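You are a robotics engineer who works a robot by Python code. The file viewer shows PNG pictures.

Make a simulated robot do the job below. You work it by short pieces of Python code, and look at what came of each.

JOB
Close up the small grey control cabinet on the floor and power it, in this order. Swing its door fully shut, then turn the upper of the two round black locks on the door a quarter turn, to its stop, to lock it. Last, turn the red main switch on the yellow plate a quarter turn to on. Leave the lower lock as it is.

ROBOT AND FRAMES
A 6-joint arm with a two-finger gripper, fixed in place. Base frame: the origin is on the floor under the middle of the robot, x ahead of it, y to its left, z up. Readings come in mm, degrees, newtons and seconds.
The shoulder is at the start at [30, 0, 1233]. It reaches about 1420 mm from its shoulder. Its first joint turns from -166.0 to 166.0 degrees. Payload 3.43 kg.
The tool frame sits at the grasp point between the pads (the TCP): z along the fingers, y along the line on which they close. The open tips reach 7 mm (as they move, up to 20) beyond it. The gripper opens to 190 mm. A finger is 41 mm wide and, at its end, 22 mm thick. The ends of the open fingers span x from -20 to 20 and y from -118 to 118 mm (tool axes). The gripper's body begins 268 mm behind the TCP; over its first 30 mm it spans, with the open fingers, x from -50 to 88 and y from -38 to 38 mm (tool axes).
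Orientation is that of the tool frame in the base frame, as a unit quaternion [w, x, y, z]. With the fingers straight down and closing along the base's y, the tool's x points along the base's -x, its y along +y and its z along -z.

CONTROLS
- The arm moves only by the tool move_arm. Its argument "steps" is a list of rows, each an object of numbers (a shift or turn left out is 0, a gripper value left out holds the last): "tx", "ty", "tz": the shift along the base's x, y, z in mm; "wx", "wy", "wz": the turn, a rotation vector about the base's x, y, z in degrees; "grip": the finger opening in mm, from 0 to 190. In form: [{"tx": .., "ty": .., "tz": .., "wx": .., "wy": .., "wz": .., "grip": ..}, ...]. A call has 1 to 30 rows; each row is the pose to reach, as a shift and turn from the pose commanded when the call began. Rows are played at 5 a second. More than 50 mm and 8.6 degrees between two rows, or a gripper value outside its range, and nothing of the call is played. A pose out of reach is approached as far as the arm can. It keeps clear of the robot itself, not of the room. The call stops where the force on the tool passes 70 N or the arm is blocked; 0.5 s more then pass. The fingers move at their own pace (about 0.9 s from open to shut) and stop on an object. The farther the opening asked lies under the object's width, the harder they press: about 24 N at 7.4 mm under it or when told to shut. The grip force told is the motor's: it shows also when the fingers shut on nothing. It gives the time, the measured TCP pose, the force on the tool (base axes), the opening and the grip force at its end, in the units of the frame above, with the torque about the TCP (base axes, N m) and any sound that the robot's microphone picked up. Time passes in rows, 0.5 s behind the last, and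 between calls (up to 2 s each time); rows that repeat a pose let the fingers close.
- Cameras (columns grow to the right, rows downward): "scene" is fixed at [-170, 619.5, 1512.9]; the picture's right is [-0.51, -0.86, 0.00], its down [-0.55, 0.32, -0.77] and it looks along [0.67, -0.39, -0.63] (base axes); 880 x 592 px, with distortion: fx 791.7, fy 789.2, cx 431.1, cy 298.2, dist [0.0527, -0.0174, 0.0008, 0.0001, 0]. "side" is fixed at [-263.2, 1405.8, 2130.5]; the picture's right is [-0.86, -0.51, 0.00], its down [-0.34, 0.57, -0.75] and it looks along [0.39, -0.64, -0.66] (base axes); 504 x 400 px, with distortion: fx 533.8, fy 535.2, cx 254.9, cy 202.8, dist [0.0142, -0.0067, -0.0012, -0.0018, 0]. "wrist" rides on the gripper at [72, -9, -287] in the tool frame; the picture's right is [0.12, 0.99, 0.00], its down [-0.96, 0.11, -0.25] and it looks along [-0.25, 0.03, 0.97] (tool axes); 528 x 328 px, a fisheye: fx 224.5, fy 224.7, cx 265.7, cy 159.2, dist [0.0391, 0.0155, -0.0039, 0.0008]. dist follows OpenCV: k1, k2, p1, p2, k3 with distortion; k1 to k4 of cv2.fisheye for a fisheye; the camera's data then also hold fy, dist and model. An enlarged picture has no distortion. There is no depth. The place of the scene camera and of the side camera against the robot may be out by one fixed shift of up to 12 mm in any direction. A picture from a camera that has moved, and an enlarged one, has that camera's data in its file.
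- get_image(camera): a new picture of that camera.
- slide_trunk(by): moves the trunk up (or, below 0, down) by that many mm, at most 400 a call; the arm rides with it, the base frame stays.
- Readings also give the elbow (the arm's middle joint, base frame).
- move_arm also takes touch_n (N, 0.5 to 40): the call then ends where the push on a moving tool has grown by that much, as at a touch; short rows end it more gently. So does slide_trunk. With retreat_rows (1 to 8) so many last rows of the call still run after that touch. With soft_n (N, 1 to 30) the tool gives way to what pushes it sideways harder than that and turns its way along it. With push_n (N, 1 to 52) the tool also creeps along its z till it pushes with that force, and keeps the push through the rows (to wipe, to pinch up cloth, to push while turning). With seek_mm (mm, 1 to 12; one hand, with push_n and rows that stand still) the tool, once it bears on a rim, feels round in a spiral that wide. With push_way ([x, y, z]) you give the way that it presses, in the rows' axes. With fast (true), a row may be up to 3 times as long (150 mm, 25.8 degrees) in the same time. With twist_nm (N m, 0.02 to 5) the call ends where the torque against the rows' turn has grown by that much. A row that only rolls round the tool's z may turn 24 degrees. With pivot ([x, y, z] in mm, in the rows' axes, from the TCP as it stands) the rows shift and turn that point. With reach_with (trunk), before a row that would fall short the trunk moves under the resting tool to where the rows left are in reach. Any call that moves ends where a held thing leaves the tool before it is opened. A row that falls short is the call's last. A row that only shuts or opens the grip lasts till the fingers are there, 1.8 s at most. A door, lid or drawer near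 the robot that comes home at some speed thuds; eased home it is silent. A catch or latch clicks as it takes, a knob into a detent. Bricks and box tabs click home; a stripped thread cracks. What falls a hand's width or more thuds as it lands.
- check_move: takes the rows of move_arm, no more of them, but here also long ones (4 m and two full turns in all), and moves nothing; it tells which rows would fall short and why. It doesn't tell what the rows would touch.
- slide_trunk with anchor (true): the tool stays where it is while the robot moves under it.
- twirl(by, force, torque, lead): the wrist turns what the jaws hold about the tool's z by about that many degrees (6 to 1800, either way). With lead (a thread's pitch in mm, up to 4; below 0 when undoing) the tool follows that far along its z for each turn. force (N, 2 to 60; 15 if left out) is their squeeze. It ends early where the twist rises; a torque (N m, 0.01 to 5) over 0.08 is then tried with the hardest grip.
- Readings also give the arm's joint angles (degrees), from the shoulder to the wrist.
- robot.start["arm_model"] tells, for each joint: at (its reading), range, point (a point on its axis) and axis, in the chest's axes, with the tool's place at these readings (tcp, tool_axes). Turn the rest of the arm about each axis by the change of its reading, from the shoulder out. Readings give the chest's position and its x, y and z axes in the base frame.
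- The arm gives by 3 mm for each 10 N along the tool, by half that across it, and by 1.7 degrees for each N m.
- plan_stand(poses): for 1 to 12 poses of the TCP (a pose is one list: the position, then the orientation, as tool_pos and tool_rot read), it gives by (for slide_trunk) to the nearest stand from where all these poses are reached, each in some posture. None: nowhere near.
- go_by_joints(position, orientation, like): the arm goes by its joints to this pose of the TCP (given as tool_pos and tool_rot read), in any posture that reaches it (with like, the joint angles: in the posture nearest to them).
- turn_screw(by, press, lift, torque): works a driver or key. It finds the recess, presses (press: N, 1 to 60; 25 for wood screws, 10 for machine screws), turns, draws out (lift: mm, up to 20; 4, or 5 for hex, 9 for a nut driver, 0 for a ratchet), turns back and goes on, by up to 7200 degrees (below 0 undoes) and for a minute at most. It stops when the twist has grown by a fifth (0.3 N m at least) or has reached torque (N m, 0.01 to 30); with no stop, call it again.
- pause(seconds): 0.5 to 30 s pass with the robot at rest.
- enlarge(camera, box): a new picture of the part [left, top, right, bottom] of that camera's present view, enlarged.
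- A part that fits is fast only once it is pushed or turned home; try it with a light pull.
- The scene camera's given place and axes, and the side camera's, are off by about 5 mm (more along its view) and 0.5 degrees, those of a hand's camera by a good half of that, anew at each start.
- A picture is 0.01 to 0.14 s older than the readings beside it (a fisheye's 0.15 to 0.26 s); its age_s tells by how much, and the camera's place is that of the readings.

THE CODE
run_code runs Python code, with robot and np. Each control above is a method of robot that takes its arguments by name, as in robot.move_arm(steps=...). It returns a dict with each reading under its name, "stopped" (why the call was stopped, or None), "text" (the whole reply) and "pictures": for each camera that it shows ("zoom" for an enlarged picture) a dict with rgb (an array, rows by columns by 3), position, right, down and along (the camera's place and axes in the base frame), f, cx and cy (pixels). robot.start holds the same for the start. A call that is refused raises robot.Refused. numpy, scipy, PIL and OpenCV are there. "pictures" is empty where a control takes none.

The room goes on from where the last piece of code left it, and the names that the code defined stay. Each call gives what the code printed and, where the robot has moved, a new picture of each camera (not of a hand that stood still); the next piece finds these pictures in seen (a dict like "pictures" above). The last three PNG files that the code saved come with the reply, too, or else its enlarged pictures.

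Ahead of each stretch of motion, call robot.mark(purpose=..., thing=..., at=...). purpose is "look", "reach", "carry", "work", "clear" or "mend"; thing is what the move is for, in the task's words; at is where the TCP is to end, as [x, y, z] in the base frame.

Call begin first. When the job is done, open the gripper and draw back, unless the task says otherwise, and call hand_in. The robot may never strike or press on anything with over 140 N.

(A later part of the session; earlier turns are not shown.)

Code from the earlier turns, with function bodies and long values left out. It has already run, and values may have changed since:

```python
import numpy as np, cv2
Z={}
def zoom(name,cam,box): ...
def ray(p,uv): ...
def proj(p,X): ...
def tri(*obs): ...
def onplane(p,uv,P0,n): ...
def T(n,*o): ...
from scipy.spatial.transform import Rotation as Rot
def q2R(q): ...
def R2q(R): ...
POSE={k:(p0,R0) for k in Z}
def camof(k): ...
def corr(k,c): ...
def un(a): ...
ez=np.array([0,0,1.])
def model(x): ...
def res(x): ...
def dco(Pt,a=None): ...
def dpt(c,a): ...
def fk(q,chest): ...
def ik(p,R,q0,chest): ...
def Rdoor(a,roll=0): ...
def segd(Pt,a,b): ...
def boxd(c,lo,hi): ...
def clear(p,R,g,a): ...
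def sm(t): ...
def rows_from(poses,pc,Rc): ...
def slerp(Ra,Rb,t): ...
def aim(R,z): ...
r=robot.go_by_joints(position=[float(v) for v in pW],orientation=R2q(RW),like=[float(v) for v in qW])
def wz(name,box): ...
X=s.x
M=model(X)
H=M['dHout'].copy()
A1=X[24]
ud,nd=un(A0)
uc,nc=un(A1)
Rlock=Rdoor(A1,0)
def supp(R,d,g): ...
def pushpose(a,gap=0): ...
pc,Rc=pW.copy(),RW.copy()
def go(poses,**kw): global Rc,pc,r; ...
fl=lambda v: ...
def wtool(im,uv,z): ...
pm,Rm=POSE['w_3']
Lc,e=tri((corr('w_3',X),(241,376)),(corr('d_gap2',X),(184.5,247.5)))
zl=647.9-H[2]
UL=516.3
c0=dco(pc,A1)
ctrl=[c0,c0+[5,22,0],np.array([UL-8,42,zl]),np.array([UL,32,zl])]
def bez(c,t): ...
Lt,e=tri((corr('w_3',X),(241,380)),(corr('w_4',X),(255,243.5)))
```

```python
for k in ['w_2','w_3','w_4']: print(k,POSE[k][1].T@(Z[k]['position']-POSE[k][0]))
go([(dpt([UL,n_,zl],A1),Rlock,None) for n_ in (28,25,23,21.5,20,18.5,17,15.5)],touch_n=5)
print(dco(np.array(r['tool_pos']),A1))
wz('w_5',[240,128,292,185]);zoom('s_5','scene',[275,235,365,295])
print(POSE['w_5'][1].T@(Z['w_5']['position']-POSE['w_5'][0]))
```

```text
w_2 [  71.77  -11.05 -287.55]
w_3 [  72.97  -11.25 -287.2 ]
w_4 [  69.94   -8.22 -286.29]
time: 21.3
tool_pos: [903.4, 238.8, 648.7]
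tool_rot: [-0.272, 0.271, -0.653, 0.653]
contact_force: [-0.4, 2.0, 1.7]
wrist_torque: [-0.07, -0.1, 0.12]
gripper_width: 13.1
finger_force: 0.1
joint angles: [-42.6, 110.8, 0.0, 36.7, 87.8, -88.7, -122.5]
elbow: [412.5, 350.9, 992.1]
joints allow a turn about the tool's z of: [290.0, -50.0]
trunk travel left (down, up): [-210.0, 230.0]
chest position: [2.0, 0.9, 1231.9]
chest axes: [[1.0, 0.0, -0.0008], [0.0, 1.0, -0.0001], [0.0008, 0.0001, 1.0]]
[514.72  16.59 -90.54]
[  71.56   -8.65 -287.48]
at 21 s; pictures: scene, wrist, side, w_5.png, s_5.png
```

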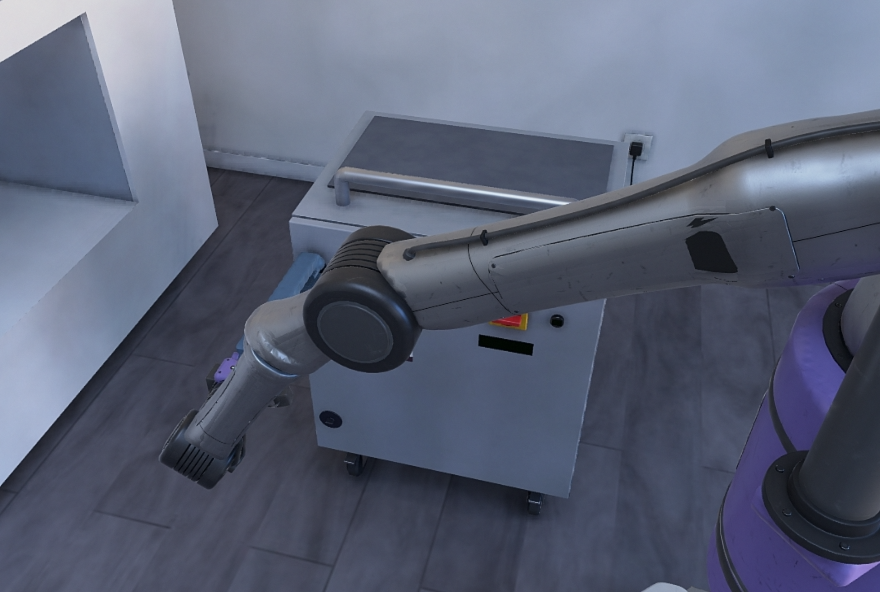

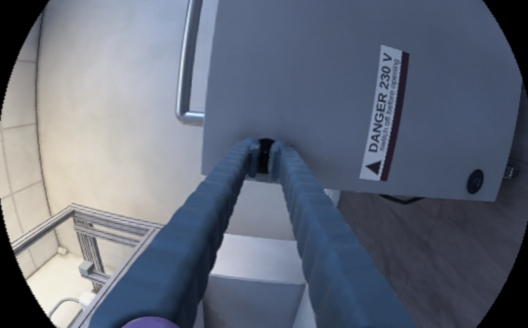

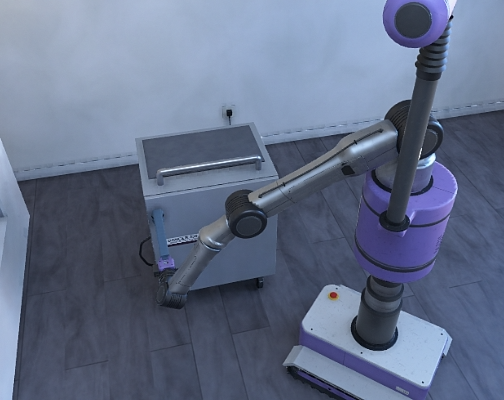

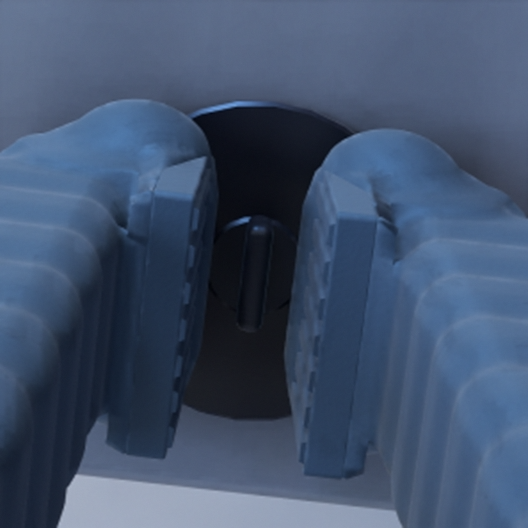

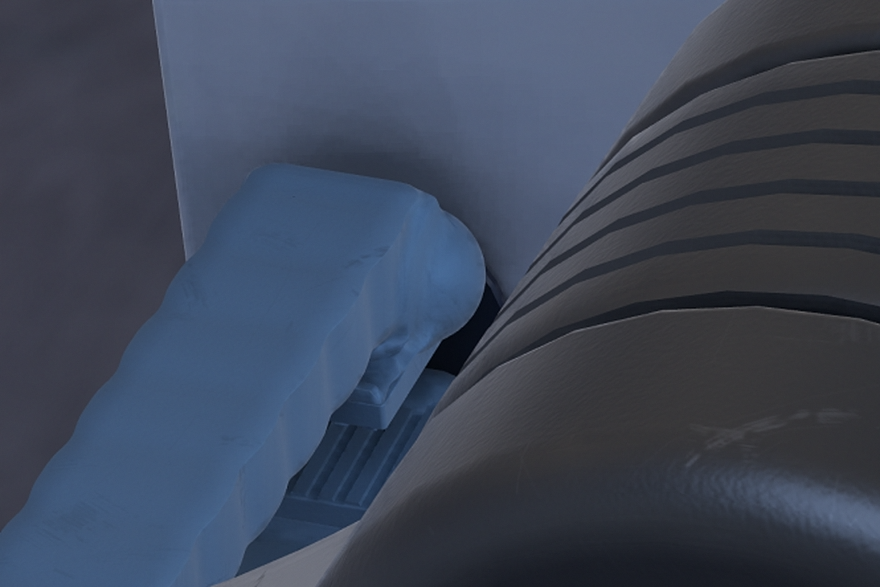

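```python
go([(pc,Rc,0)])
print(dco(np.array(r['tool_pos']),A1),Rlock.T@r['contact_force'],Rlock.T@r['wrist_torque'])
wz('w_6',[240,128,292,185]);zoom('s_6','scene',[275,235,365,295])
```

```text
time: 21.9
tool_pos: [903.3, 240.7, 647.8]
tool_rot: [0.27, -0.272, 0.653, -0.653]
contact_force: [-6.2, 5.6, -0.7]
mean force: [-3.85, 4.52, -0.16]
wrist_torque: [0.01, -0.01, 0.01]
gripper_width: 3.7
finger_force: 21.4
joint angles: [-42.7, 110.7, 0.0, 37.0, 87.9, -88.7, -122.4]
elbow: [408.7, 351.4, 989.5]
joints allow a turn about the tool's z of: [290.0, -50.0]
trunk travel left (down, up): [-210.0, 230.0]
chest position: [1.8, 1.1, 1231.9]
chest axes: [[1.0, 0.0, -0.0007], [0.0, 1.0, -0.0004], [0.0007, 0.0004, 1.0]]
[516.    18.   -91.44] [ 0.42  0.7  -8.34] [ 0.   -0.01  0.01]
at 22 s; pictures: scene, wrist, side, w_6.png, s_6.png
```

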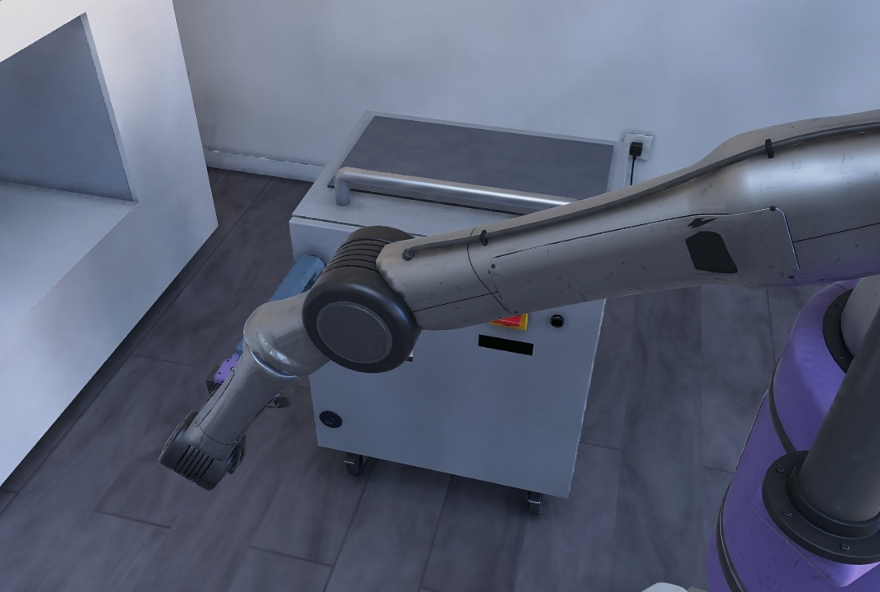

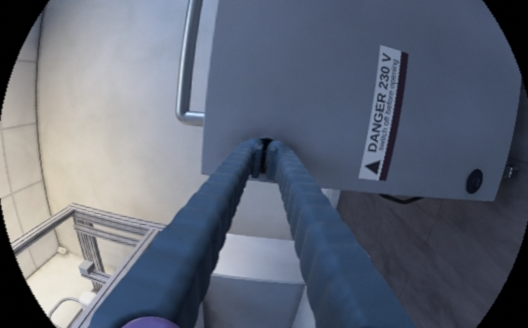

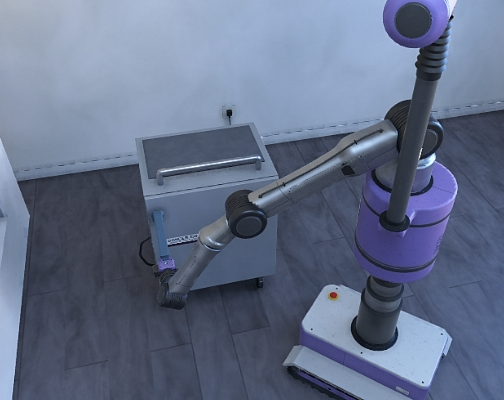

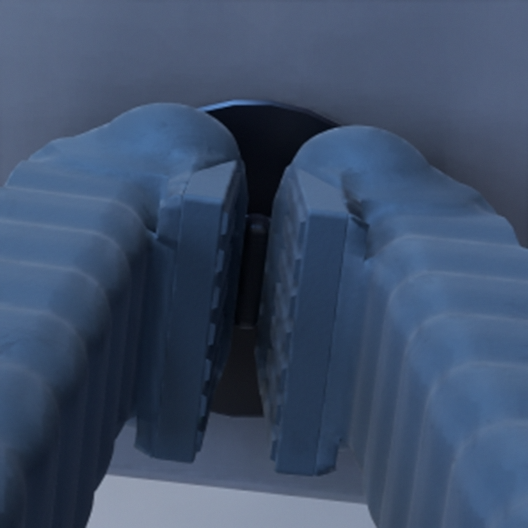

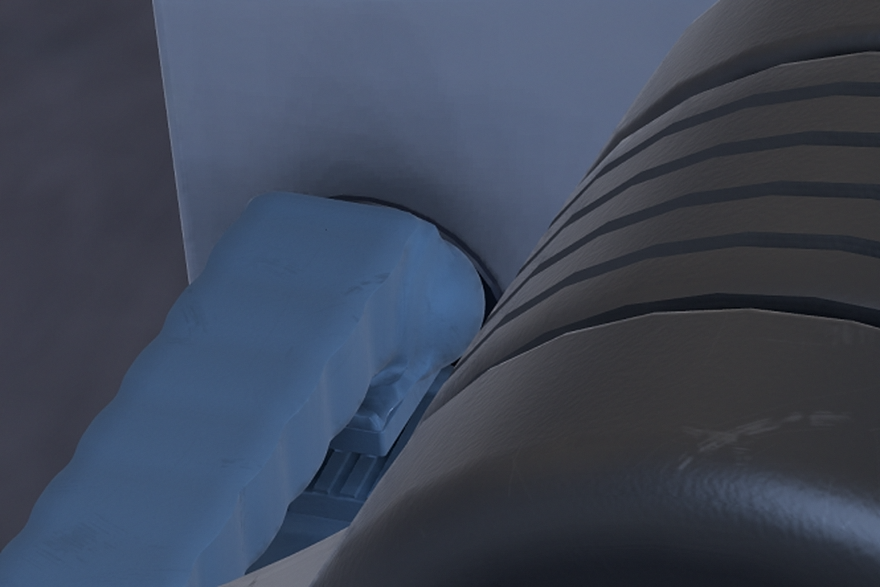

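```python
robot.mark(purpose='work',thing='upper black lock',at=fl(pc))
pL=pc.copy()
go([(pL,Rdoor(A1,a),None) for a in (3,8,15,23,32,41,50,59,67,74,80,84,87,89,91,93,95,97)],twist_nm=0.28)
def roll(): return Rot.from_matrix(Rlock.T@q2R(r['tool_rot'])).as_rotvec(degrees=True)
print(dco(np.array(r['tool_pos']),A1),roll(),Rlock.T@r['contact_force'],Rlock.T@r['wrist_torque'])
wz('w_7',[240,128,292,185]);zoom('s_7','scene',[275,235,365,295]);zoom('d_7','side',[137,195,187,235])
```

```text
time: 25.7
tool_pos: [903.4, 241.2, 647.5]
tool_rot: [0.654, 0.276, 0.653, -0.266]
contact_force: [-1.7, 1.1, -0.6]
wrist_torque: [-0.09, 0.04, 0.03]
gripper_width: 3.7
finger_force: 21.7
joint angles: [-42.8, 110.7, 0.0, 36.7, 88.2, -88.6, -31.7]
elbow: [409.5, 351.5, 988.9]
joints allow a turn about the tool's z of: [200.0, -140.0]
trunk travel left (down, up): [-210.0, 230.0]
chest position: [2.1, 0.8, 1231.9]
chest axes: [[1.0, 0.0, -0.0008], [0.0, 1.0, -0.0001], [0.0008, 0.0001, 1.0]]
stopped in row 17: the torque grew by the amount asked; the commanded pose is now the measured one
[516.42  18.28 -91.74] [-0.1   0.27 90.78] [ 0.42  0.6  -1.98] [ 0.04 -0.03 -0.09]
at 26 s; pictures: scene, wrist, side, w_7.png, s_7.png, d_7.png
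```

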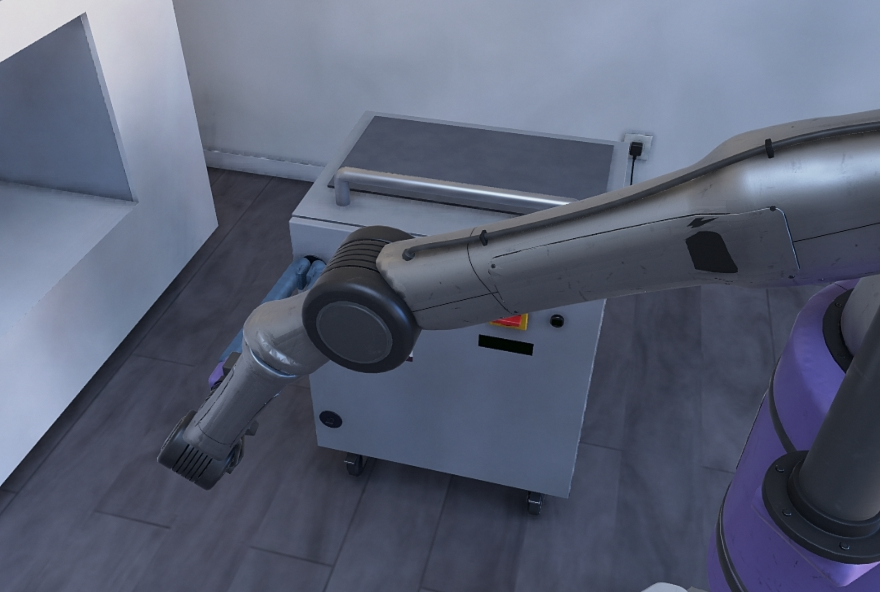

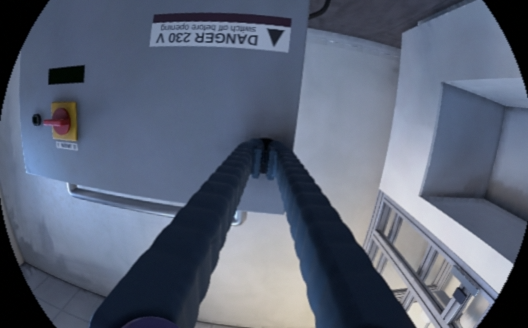

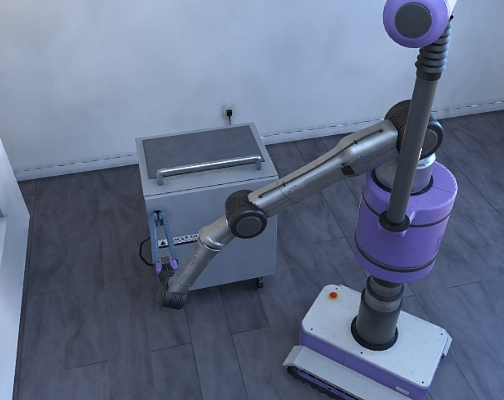

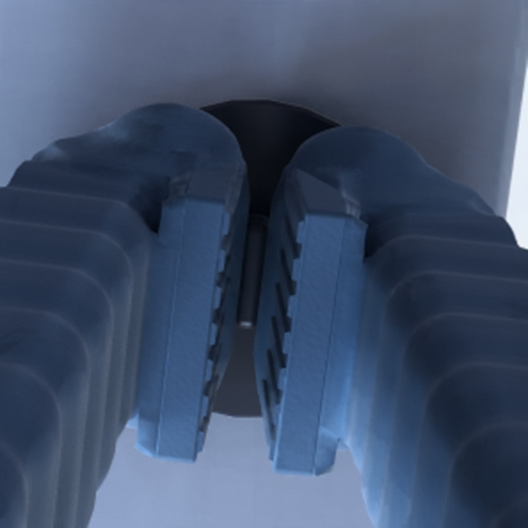

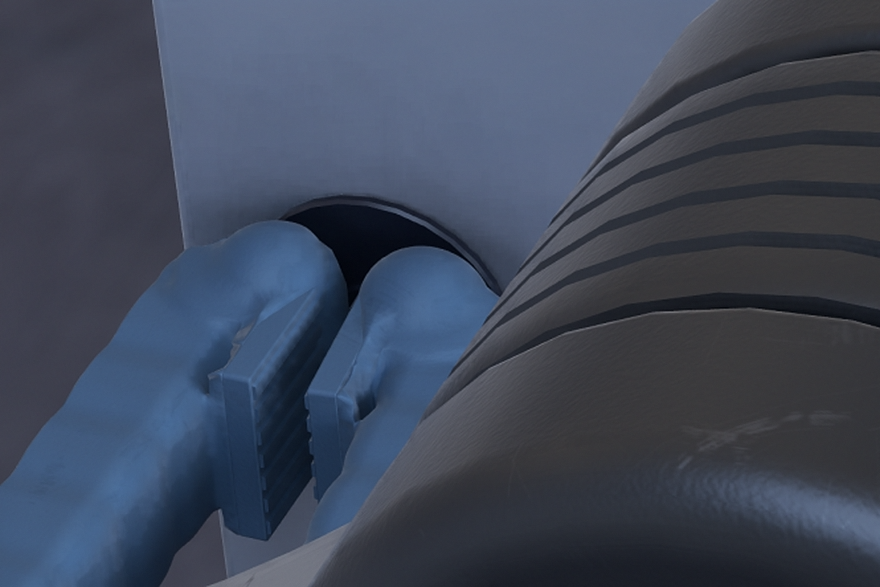

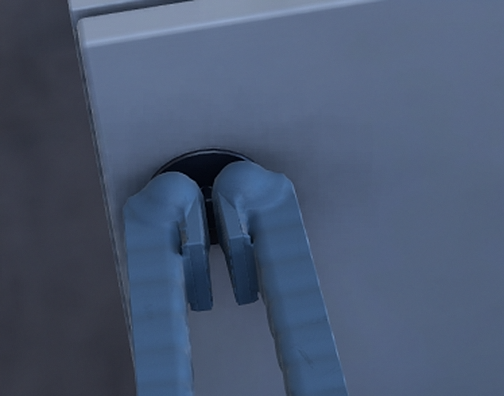

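```python
wz('w_8',[30,92,95,157])
c=corr('w_1sw',X)
for nm,uv in dict(pTR=(110,293),pTL=(343,393),pBL=(447,328)).items(): print(nm,dco(onplane(c,uv,H,nd)))
for nm,a,b in [('tipTL',(329,334),(379,237)),('tipBL',(328,357),(391,230)),('baseL',(296,291),(367,305)),('baseR',(452,237),(205,237)),('tipTR',(490,277),(211,166))]:
    t,e=tri((corr('s_sw',X),a),(c,b));print(nm,dco(t),e)
c=corr('s_sw',X)
for nm,uv in dict(pTL=(249,189),pTR=(474,119),pBL=(234,371)).items(): print(nm,dco(onplane(c,uv,H,nd)))
```

```text
pTR [123.6    0.   -86.51]
pTL [190.12   0.   -87.77]
pBL [ 189.95    0.   -155.97]
tipTL [ 183.45   33.61 -112.67] [0.2, 0.2]
tipBL [ 182.74   33.23 -121.74] [0.2, 0.2]
baseL [ 181.73   13.65 -115.44] [0.1, 0.1]
baseR [ 132.94   12.17 -116.88] [0.0, 0.0]
tipTR [ 134.29   32.59 -113.37] [0.2, 0.2]
pTL [190.46   0.   -86.85]
pTR [121.67  -0.   -88.66]
pBL [ 190.12    0.   -154.08]
at 26 s; pictures: w_8.png
```

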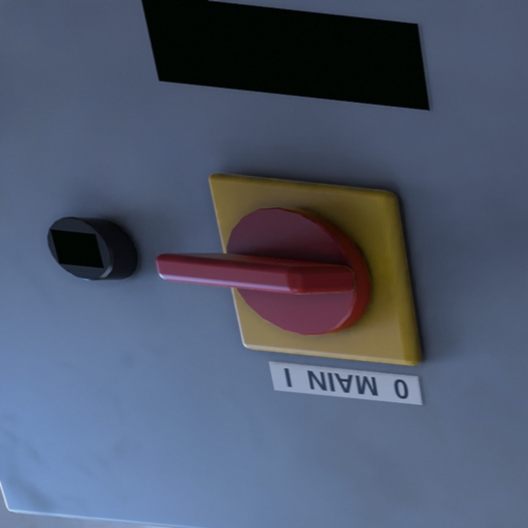

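```python
c=corr('w_8',X)
print([dco(onplane(c,uv,H+nc*30,nc),A1) for uv in [(158,267),(291,279)]])
US,ZS=156.5,-120.5
c0=dco(pc,A1);Rs=Rc.copy()
out=[(dpt(c0+[0,0.3,0],A1),Rs,26),(dpt(c0+[0,2,0],A1),Rs,26),(dpt(c0+[0,8,0],A1),Rs,26),(dpt(c0+[0,24,0],A1),Rs,26)]
ctrl=[c0+[0,24,0],c0+[-30,85,0],np.array([US+30,115,ZS]),np.array([US,60,ZS])]
N=15;tr=[]
for i in range(1,N+1):
    t=i/N;tr.append((dpt(bez(ctrl,t),A1),slerp(Rs,Rlock,.5*t+.5*sm(t)),26))
chk=robot.check_move(steps=rows_from(out+tr+[(dpt([US,33,ZS],A1),Rdoor(A1,a),26) for a in (0,30,60,97)],pc,Rc))['text'];print(chk)
if 'every row' in chk:
    robot.mark(purpose='clear',thing='upper black lock',at=fl(out[-1][0]))
    go(out)
    if not r['stopped']:
        robot.mark(purpose='reach',thing='red main switch',at=fl(dpt([US,33,ZS],A1)))
        go(tr)
    print(dco(np.array(r['tool_pos']),A1))
    wz('w_9',[230,118,302,195]);zoom('s_9','scene',[275,205,395,290]);zoom('d_9','side',[132,180,202,236])
```

```text
[array([ 134.67,   30.  , -116.95]), array([ 181.43,   30.  , -117.62])]
every row is in reach
time: 27.1
tool_pos: [886.1, 257.7, 648.6]
tool_rot: [0.653, 0.276, 0.653, -0.266]
contact_force: [0.0, -0.3, -0.1]
wrist_torque: [0.02, 0.01, -0.01]
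gripper_width: 26.0
finger_force: 0.0
joint angles: [-44.5, 110.6, 0.0, 37.0, 89.6, -89.4, -31.6]
elbow: [400.8, 361.7, 993.7]
joints allow a turn about the tool's z of: [200.0, -140.0]
trunk travel left (down, up): [-210.0, 230.0]
chest position: [2.1, 0.7, 1231.9]
chest axes: [[1.0, 0.0, -0.0009], [0.0, 1.0, 0.0], [0.0009, 0.0, 1.0]]
time: 30.4
tool_pos: [618.3, 16.3, 619.4]
tool_rot: [0.273, -0.273, 0.654, -0.65]
contact_force: [1.0, -0.1, -0.1]
wrist_torque: [0.01, 0.0, 0.02]
gripper_width: 26.0
finger_force: 0.2
joint angles: [-46.5, 105.2, 0.0, 96.2, 90.8, -89.3, -68.4]
elbow: [401.5, 391.6, 1039.0]
joints allow a turn about the tool's z of: [240.0, -100.0]
trunk travel left (down, up): [-210.0, 230.0]
chest position: [1.9, 0.8, 1231.9]
chest axes: [[1.0, 0.0, -0.0007], [0.0, 1.0, -0.0001], [0.0007, 0.0001, 1.0]]
[ 155.84   61.23 -119.84]
at 30 s; pictures: scene, wrist, side, w_9.png, s_9.png, d_9.png
```

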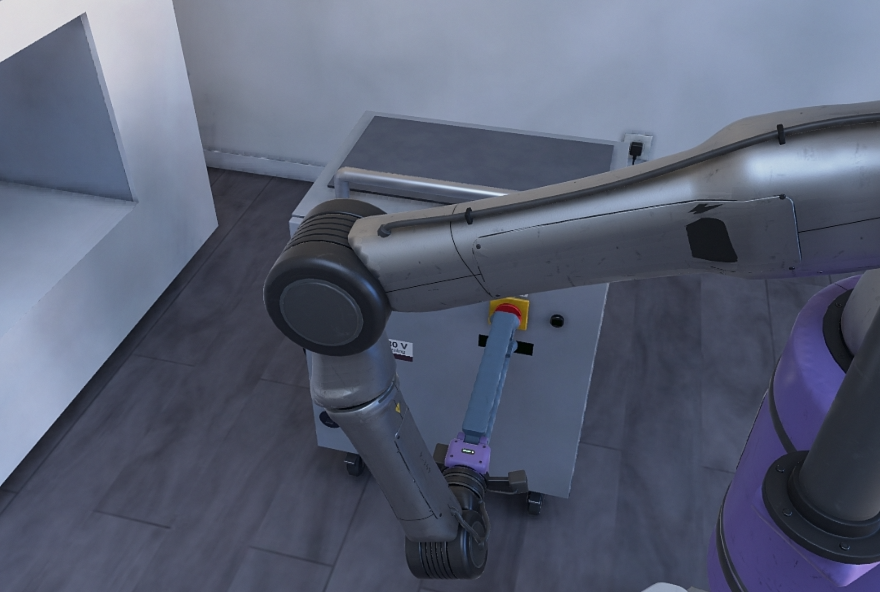

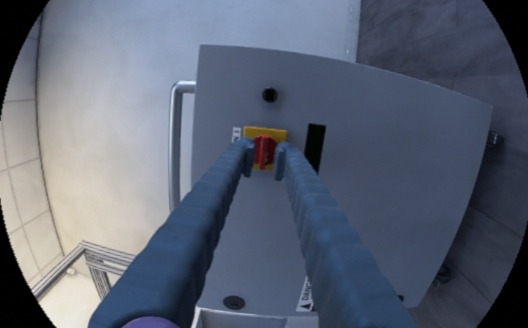

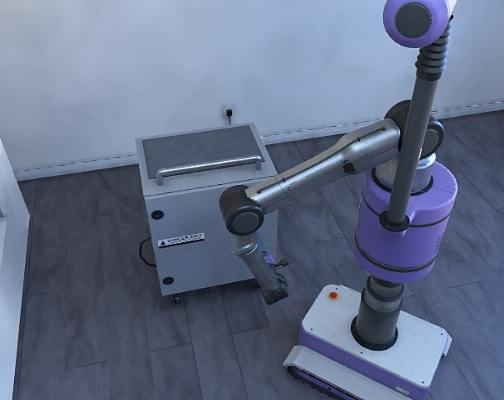

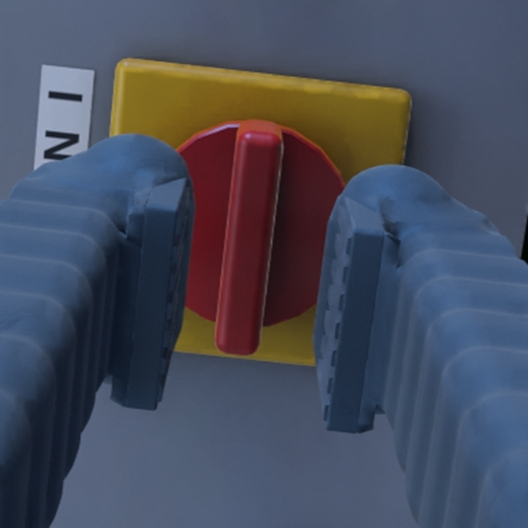

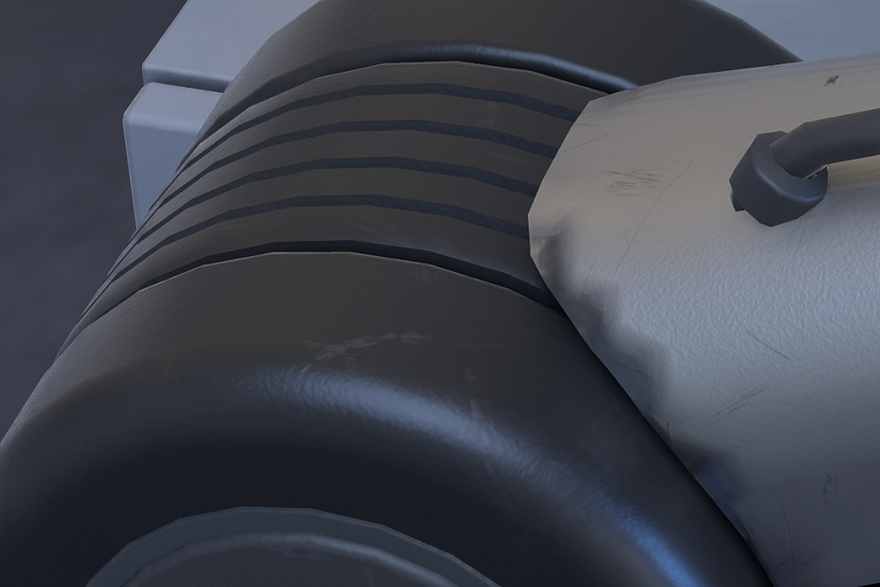

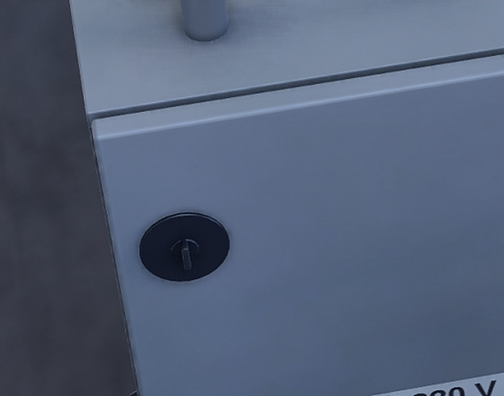

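```python
a=[wtool('w_9',uv,z) for uv,z in [((188,177),7),((343,195),7),((156,409),-23),((327,430),-23),((176,211),-23),((355,232),-23)]]
print(np.array(a));off=np.mean(a[2:],0);print('off',off)
for zz in (29,32):
    print([wtool('w_9',uv,zz) for uv in [(262,131),(236,355)]],[wtool('w_9',uv,zz+27) for uv in [(115,58),(412,90)]])
print(dco(tri((corr('w_9',X),(236,353)),(corr('w_8',X),(291,279)))[0],A1))
```

```text
[[ 18.06 -11.59   7.  ]
 [ 18.06  19.18   7.  ]
 [-20.04 -12.04 -23.  ]
 [-20.42  19.7  -23.  ]
 [ 17.31 -12.2  -23.  ]
 [ 17.25  19.91 -23.  ]]
off [ -1.47   3.84 -23.  ]
[array([25.52,  2.18, 29.  ]), array([-23.95,   2.28,  29.  ])] [array([ 34.04, -32.19,  56.  ]), array([34.72, 35.26, 56.  ])]
[array([25.07,  2.23, 32.  ]), array([-24.87,   2.33,  32.  ])] [array([ 33.7 , -32.45,  59.  ]), array([34.38, 35.6 , 59.  ])]
[ 180.71   29.59 -119.89]
at 30 s; pictures: none, as the robot has not moved
```

```python
US,ZS=155.1,-119.0
go([(dpt([US,n_,ZS],A1),Rlock,g) for n_,g in ((53,26),(44,26),(37,26),(33.5,26),(32,26),(32,0))],touch_n=8)
print(dco(np.array(r['tool_pos']),A1),roll(),Rlock.T@r['contact_force'],Rlock.T@r['wrist_torque'])
wz('w_10',[230,118,302,195]);zoom('s_10','scene',[465,280,585,360])
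```

```text
time: 32.6
tool_pos: [637.0, -5.0, 620.9]
tool_rot: [0.273, -0.271, 0.656, -0.65]
contact_force: [0.3, -0.2, 0.5]
wrist_torque: [0.08, 0.09, -0.05]
gripper_width: 10.1
finger_force: 23.8
joint angles: [-42.5, 105.0, 0.0, 96.4, 87.3, -90.6, -68.3]
elbow: [426.2, 363.3, 1042.6]
joints allow a turn about the tool's z of: [240.0, -100.0]
trunk travel left (down, up): [-210.0, 230.0]
chest position: [2.0, 0.8, 1231.8]
chest axes: [[1.0, 0.0, -0.0008], [0.0, 1.0, -0.0001], [0.0008, 0.0001, 1.0]]
[ 153.97   32.95 -118.34] [-0.39 -0.17  0.34] [-0.07 -0.5   0.35] [-0.12  0.05 -0.01]
at 33 s; pictures: scene, wrist, side, w_10.png, s_10.png
```

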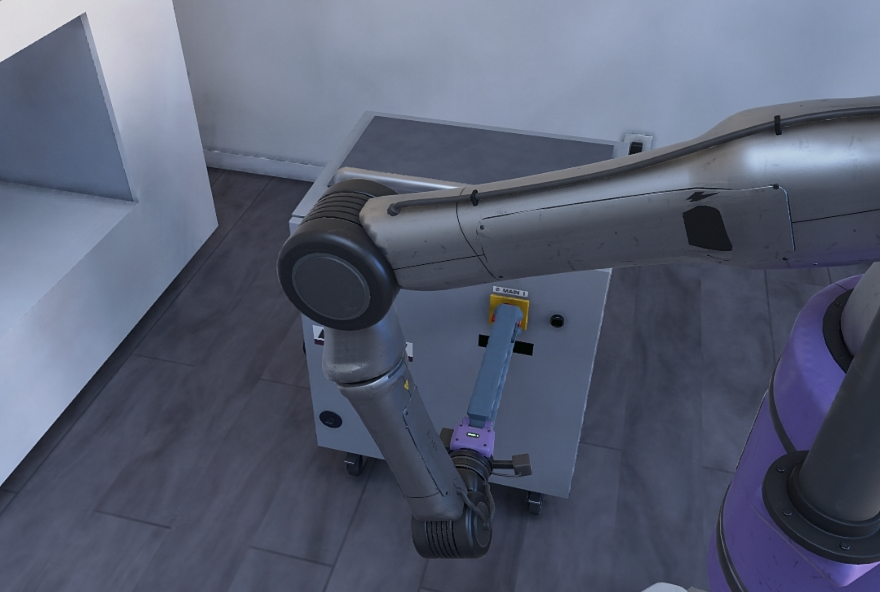

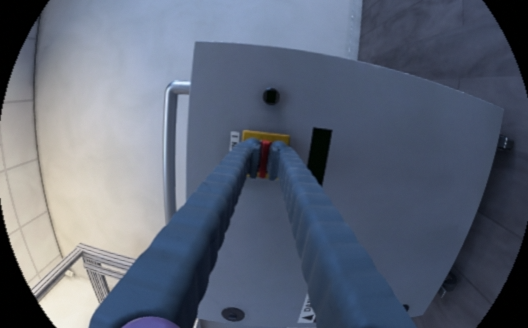

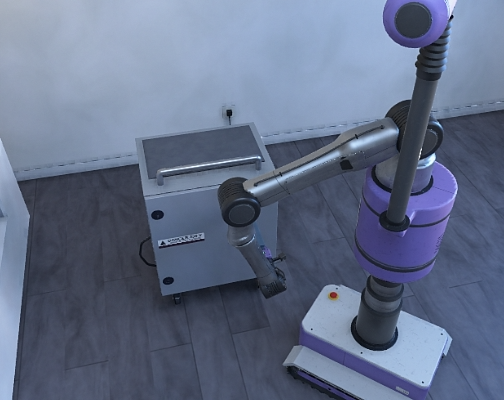

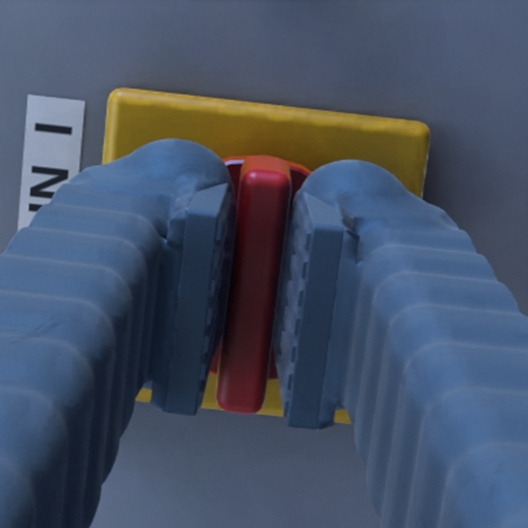

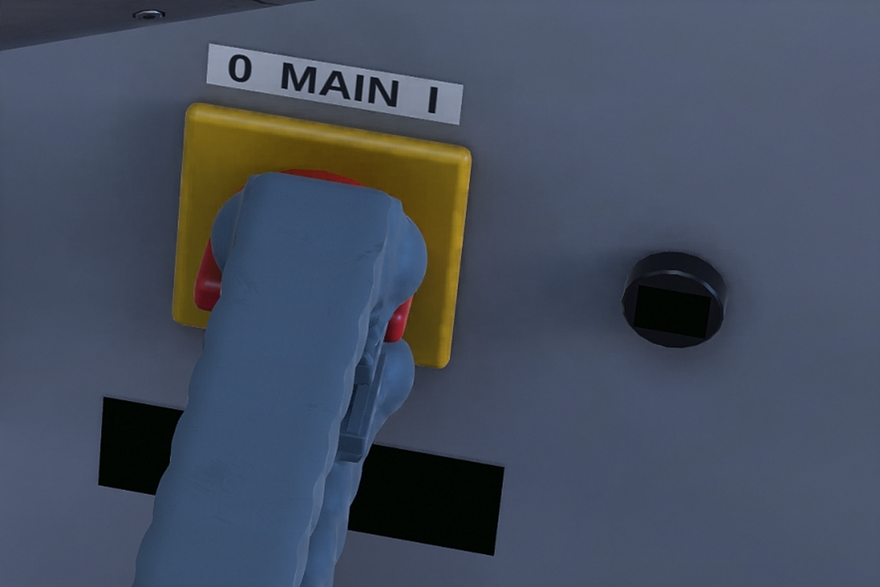

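```python
robot.mark(purpose='work',thing='red main switch',at=fl(pc))
pS=pc.copy()
go([(pS,Rdoor(A1,a),None) for a in (2.5,7,14,22,31,40,49,58,66,73,79,84,87,89,91,93,95)],twist_nm=0.6)
print(dco(np.array(r['tool_pos']),A1),roll(),Rlock.T@r['contact_force'],Rlock.T@r['wrist_torque'])
wz('w_11',[230,118,302,195]);zoom('s_11','scene',[465,280,585,360])
```

```text
time: 36.9
tool_pos: [639.5, -2.8, 617.4]
tool_rot: [0.655, 0.272, 0.654, -0.263]
contact_force: [3.6, -0.8, -1.0]
wrist_torque: [-0.4, 0.02, 0.06]
gripper_width: 10.5
finger_force: 23.4
joint angles: [-42.6, 105.4, 0.0, 95.6, 87.3, -90.9, 21.8]
elbow: [425.9, 362.5, 1037.6]
joints allow a turn about the tool's z of: [150.0, -190.0]
trunk travel left (down, up): [-210.0, 230.0]
chest position: [2.3, 0.9, 1232.0]
chest axes: [[1.0, 0.0, -0.001], [0.0, 1.0, -0.0002], [0.001, 0.0002, 1.0]]
heard: click
stopped in row 17: the torque grew by the amount asked; the commanded pose is now the measured one
[ 157.3    32.74 -121.84] [-0.54 -0.22 90.7 ] [-1.98  1.    3.11] [ 0.27 -0.06 -0.3 ]
at 37 s; pictures: scene, wrist, side, w_11.png, s_11.png
```

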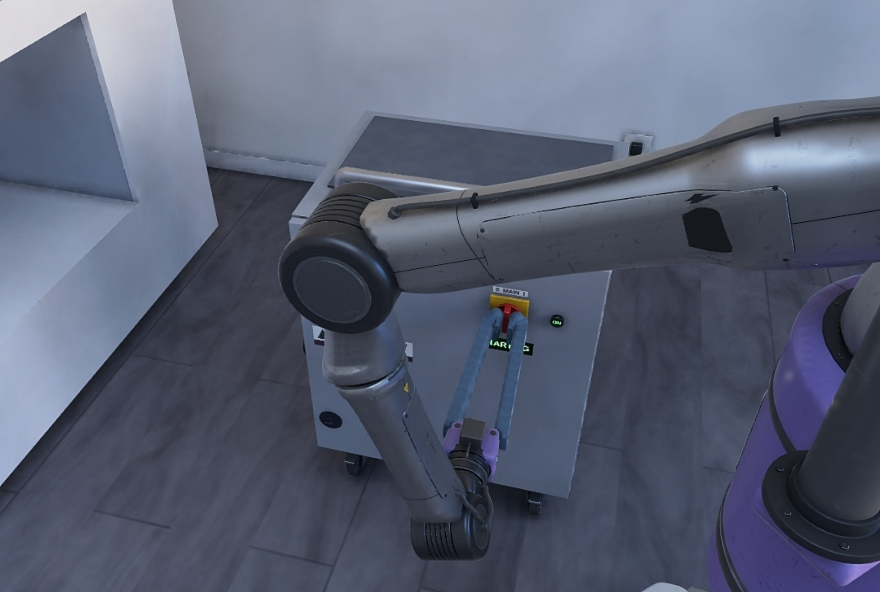

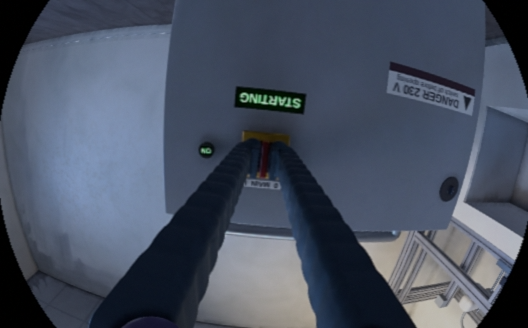

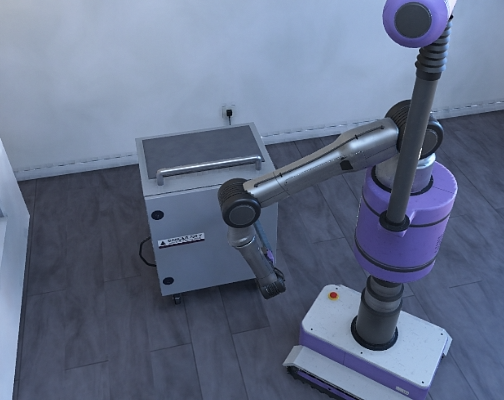

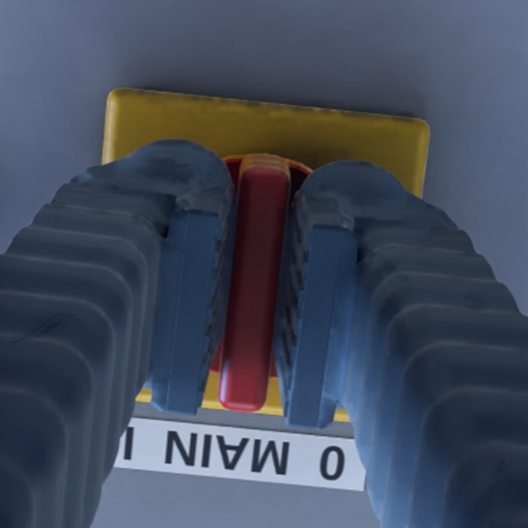

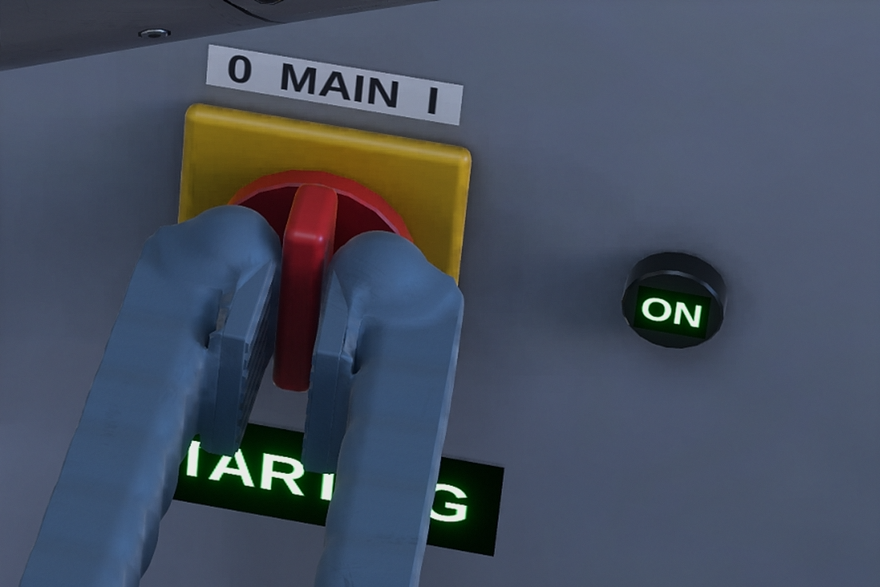

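```python
c0=dco(pc,A1);Rs=Rc.copy()
out=[(dpt(c0+[du,dn,0],A1),Rs,g) for du,dn,g in ((0,.3,40),(0,3,60),(0,14,70),(2,38,70),(9,70,70),(17,97,70),(22,110,70))]
chk=robot.check_move(steps=rows_from(out,pc,Rc))['text'];print(chk)
if 'every row' in chk:
    robot.mark(purpose='clear',thing='red main switch',at=fl(out[-1][0]))
    go(out)
wz('w_12',[200,95,450,215]);zoom('s_12','scene',[465,280,585,360]);zoom('d_12','side',[125,180,285,310])
```

```text
every row is in reach
time: 38.9
tool_pos: [578.8, 88.1, 616.7]
tool_rot: [0.655, 0.277, 0.652, -0.263]
contact_force: [-0.3, 0.9, 0.0]
wrist_torque: [-0.04, 0.0, -0.04]
gripper_width: 70.3
finger_force: 0.1
joint angles: [-56.3, 104.6, 0.0, 92.3, 100.7, -86.5, 17.7]
elbow: [330.5, 446.6, 1048.0]
joints allow a turn about the tool's z of: [150.0, -190.0]
trunk travel left (down, up): [-210.0, 230.0]
chest position: [-0.0, 1.5, 1231.1]
chest axes: [[1.0, 0.0, -0.0005], [0.0, 1.0, -0.0003], [0.0005, 0.0003, 1.0]]
at 39 s; pictures: scene, wrist, side, w_12.png, s_12.png, d_12.png
```

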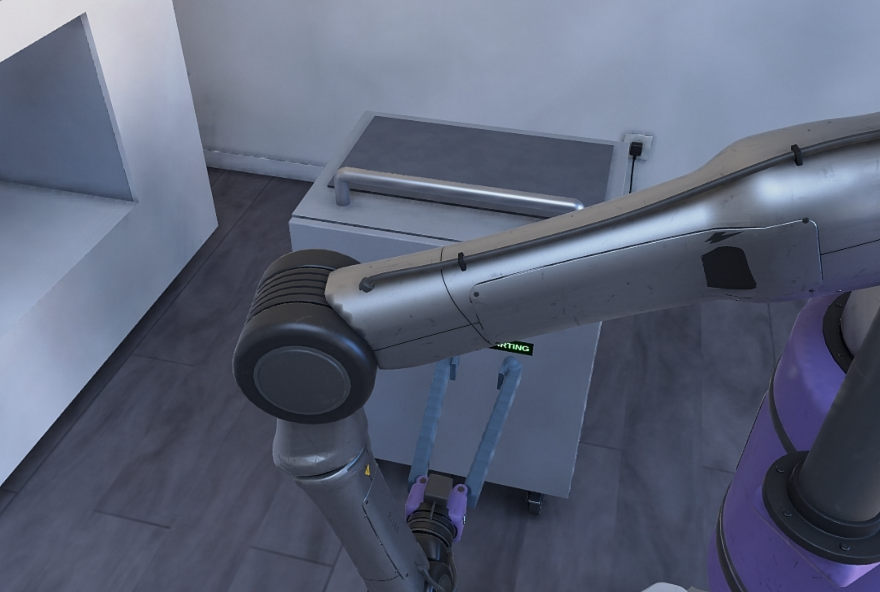

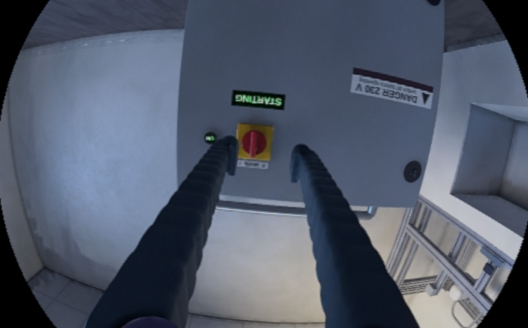

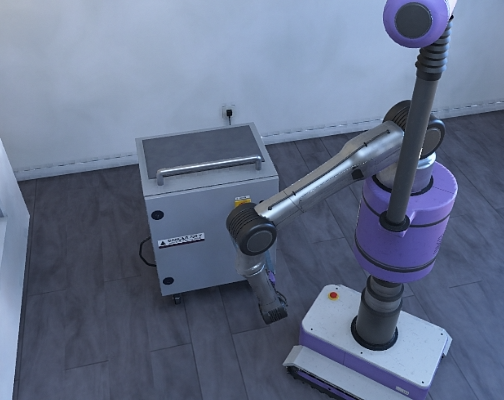

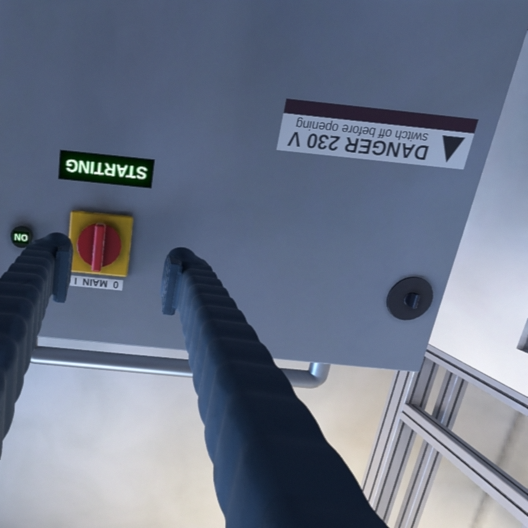

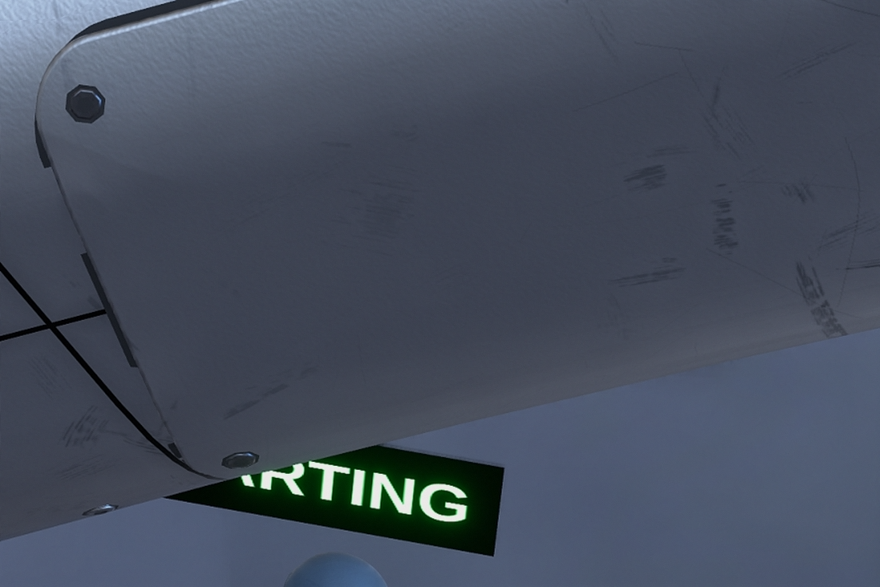

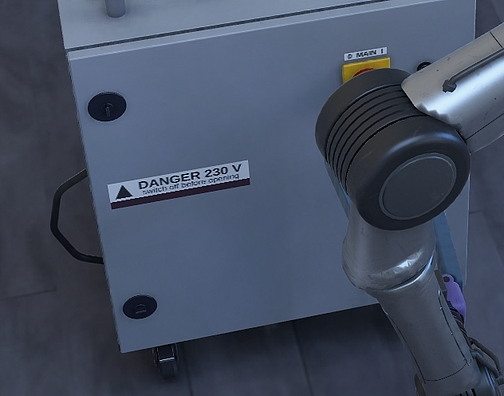

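```python
r=robot.pause(seconds=4);print(r['text'])
wz('w_13',[195,80,305,180])
```

```text
time: 42.9
tool_pos: [579.5, 88.2, 618.3]
tool_rot: [0.654, 0.278, 0.652, -0.263]
contact_force: [0.4, 0.3, 0.1]
mean force: [0.0, 0.12, 0.04]
wrist_torque: [-0.01, 0.01, 0.01]
gripper_width: 70.3
finger_force: 0.0
joint angles: [-56.2, 104.5, 0.0, 92.3, 100.7, -86.5, 17.7]
elbow: [330.3, 448.2, 1045.6]
trunk travel left (down, up): [-210.0, 230.0]
chest position: [0.1, 1.3, 1231.1]
chest axes: [[1.0, 0.0, -0.0006], [0.0, 1.0, -0.0001], [0.0006, 0.0001, 1.0]]
at 43 s; pictures: scene, wrist, side, w_13.png
```

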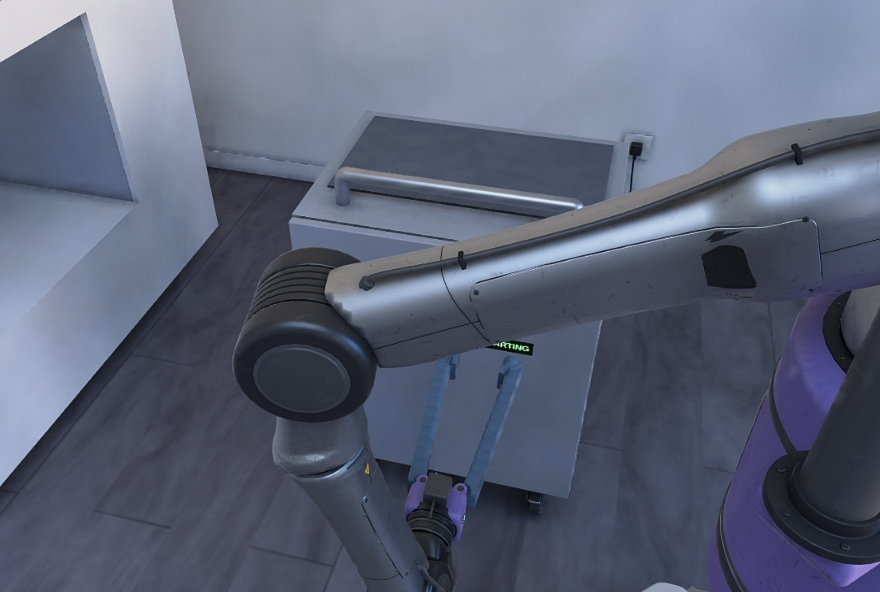

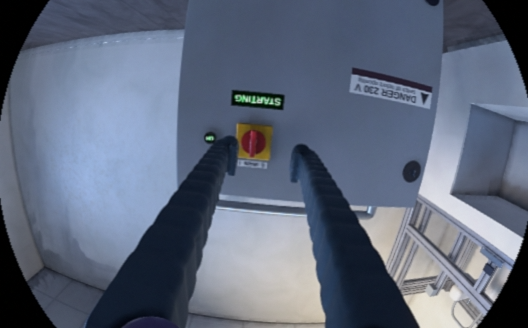

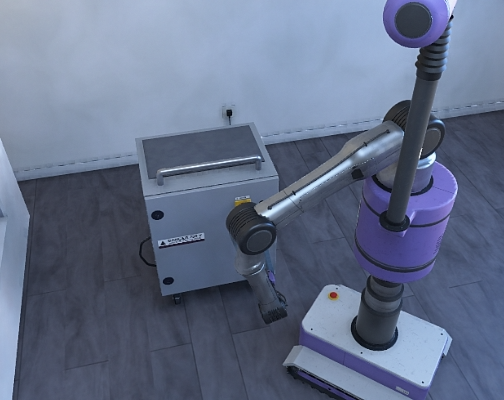

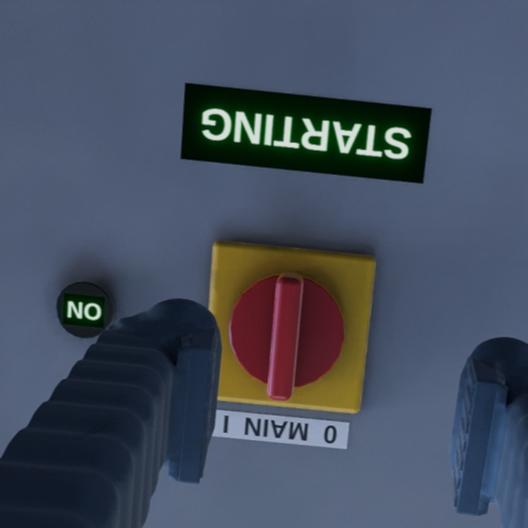

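Request:
hand_in()

```text
Handed in.
```

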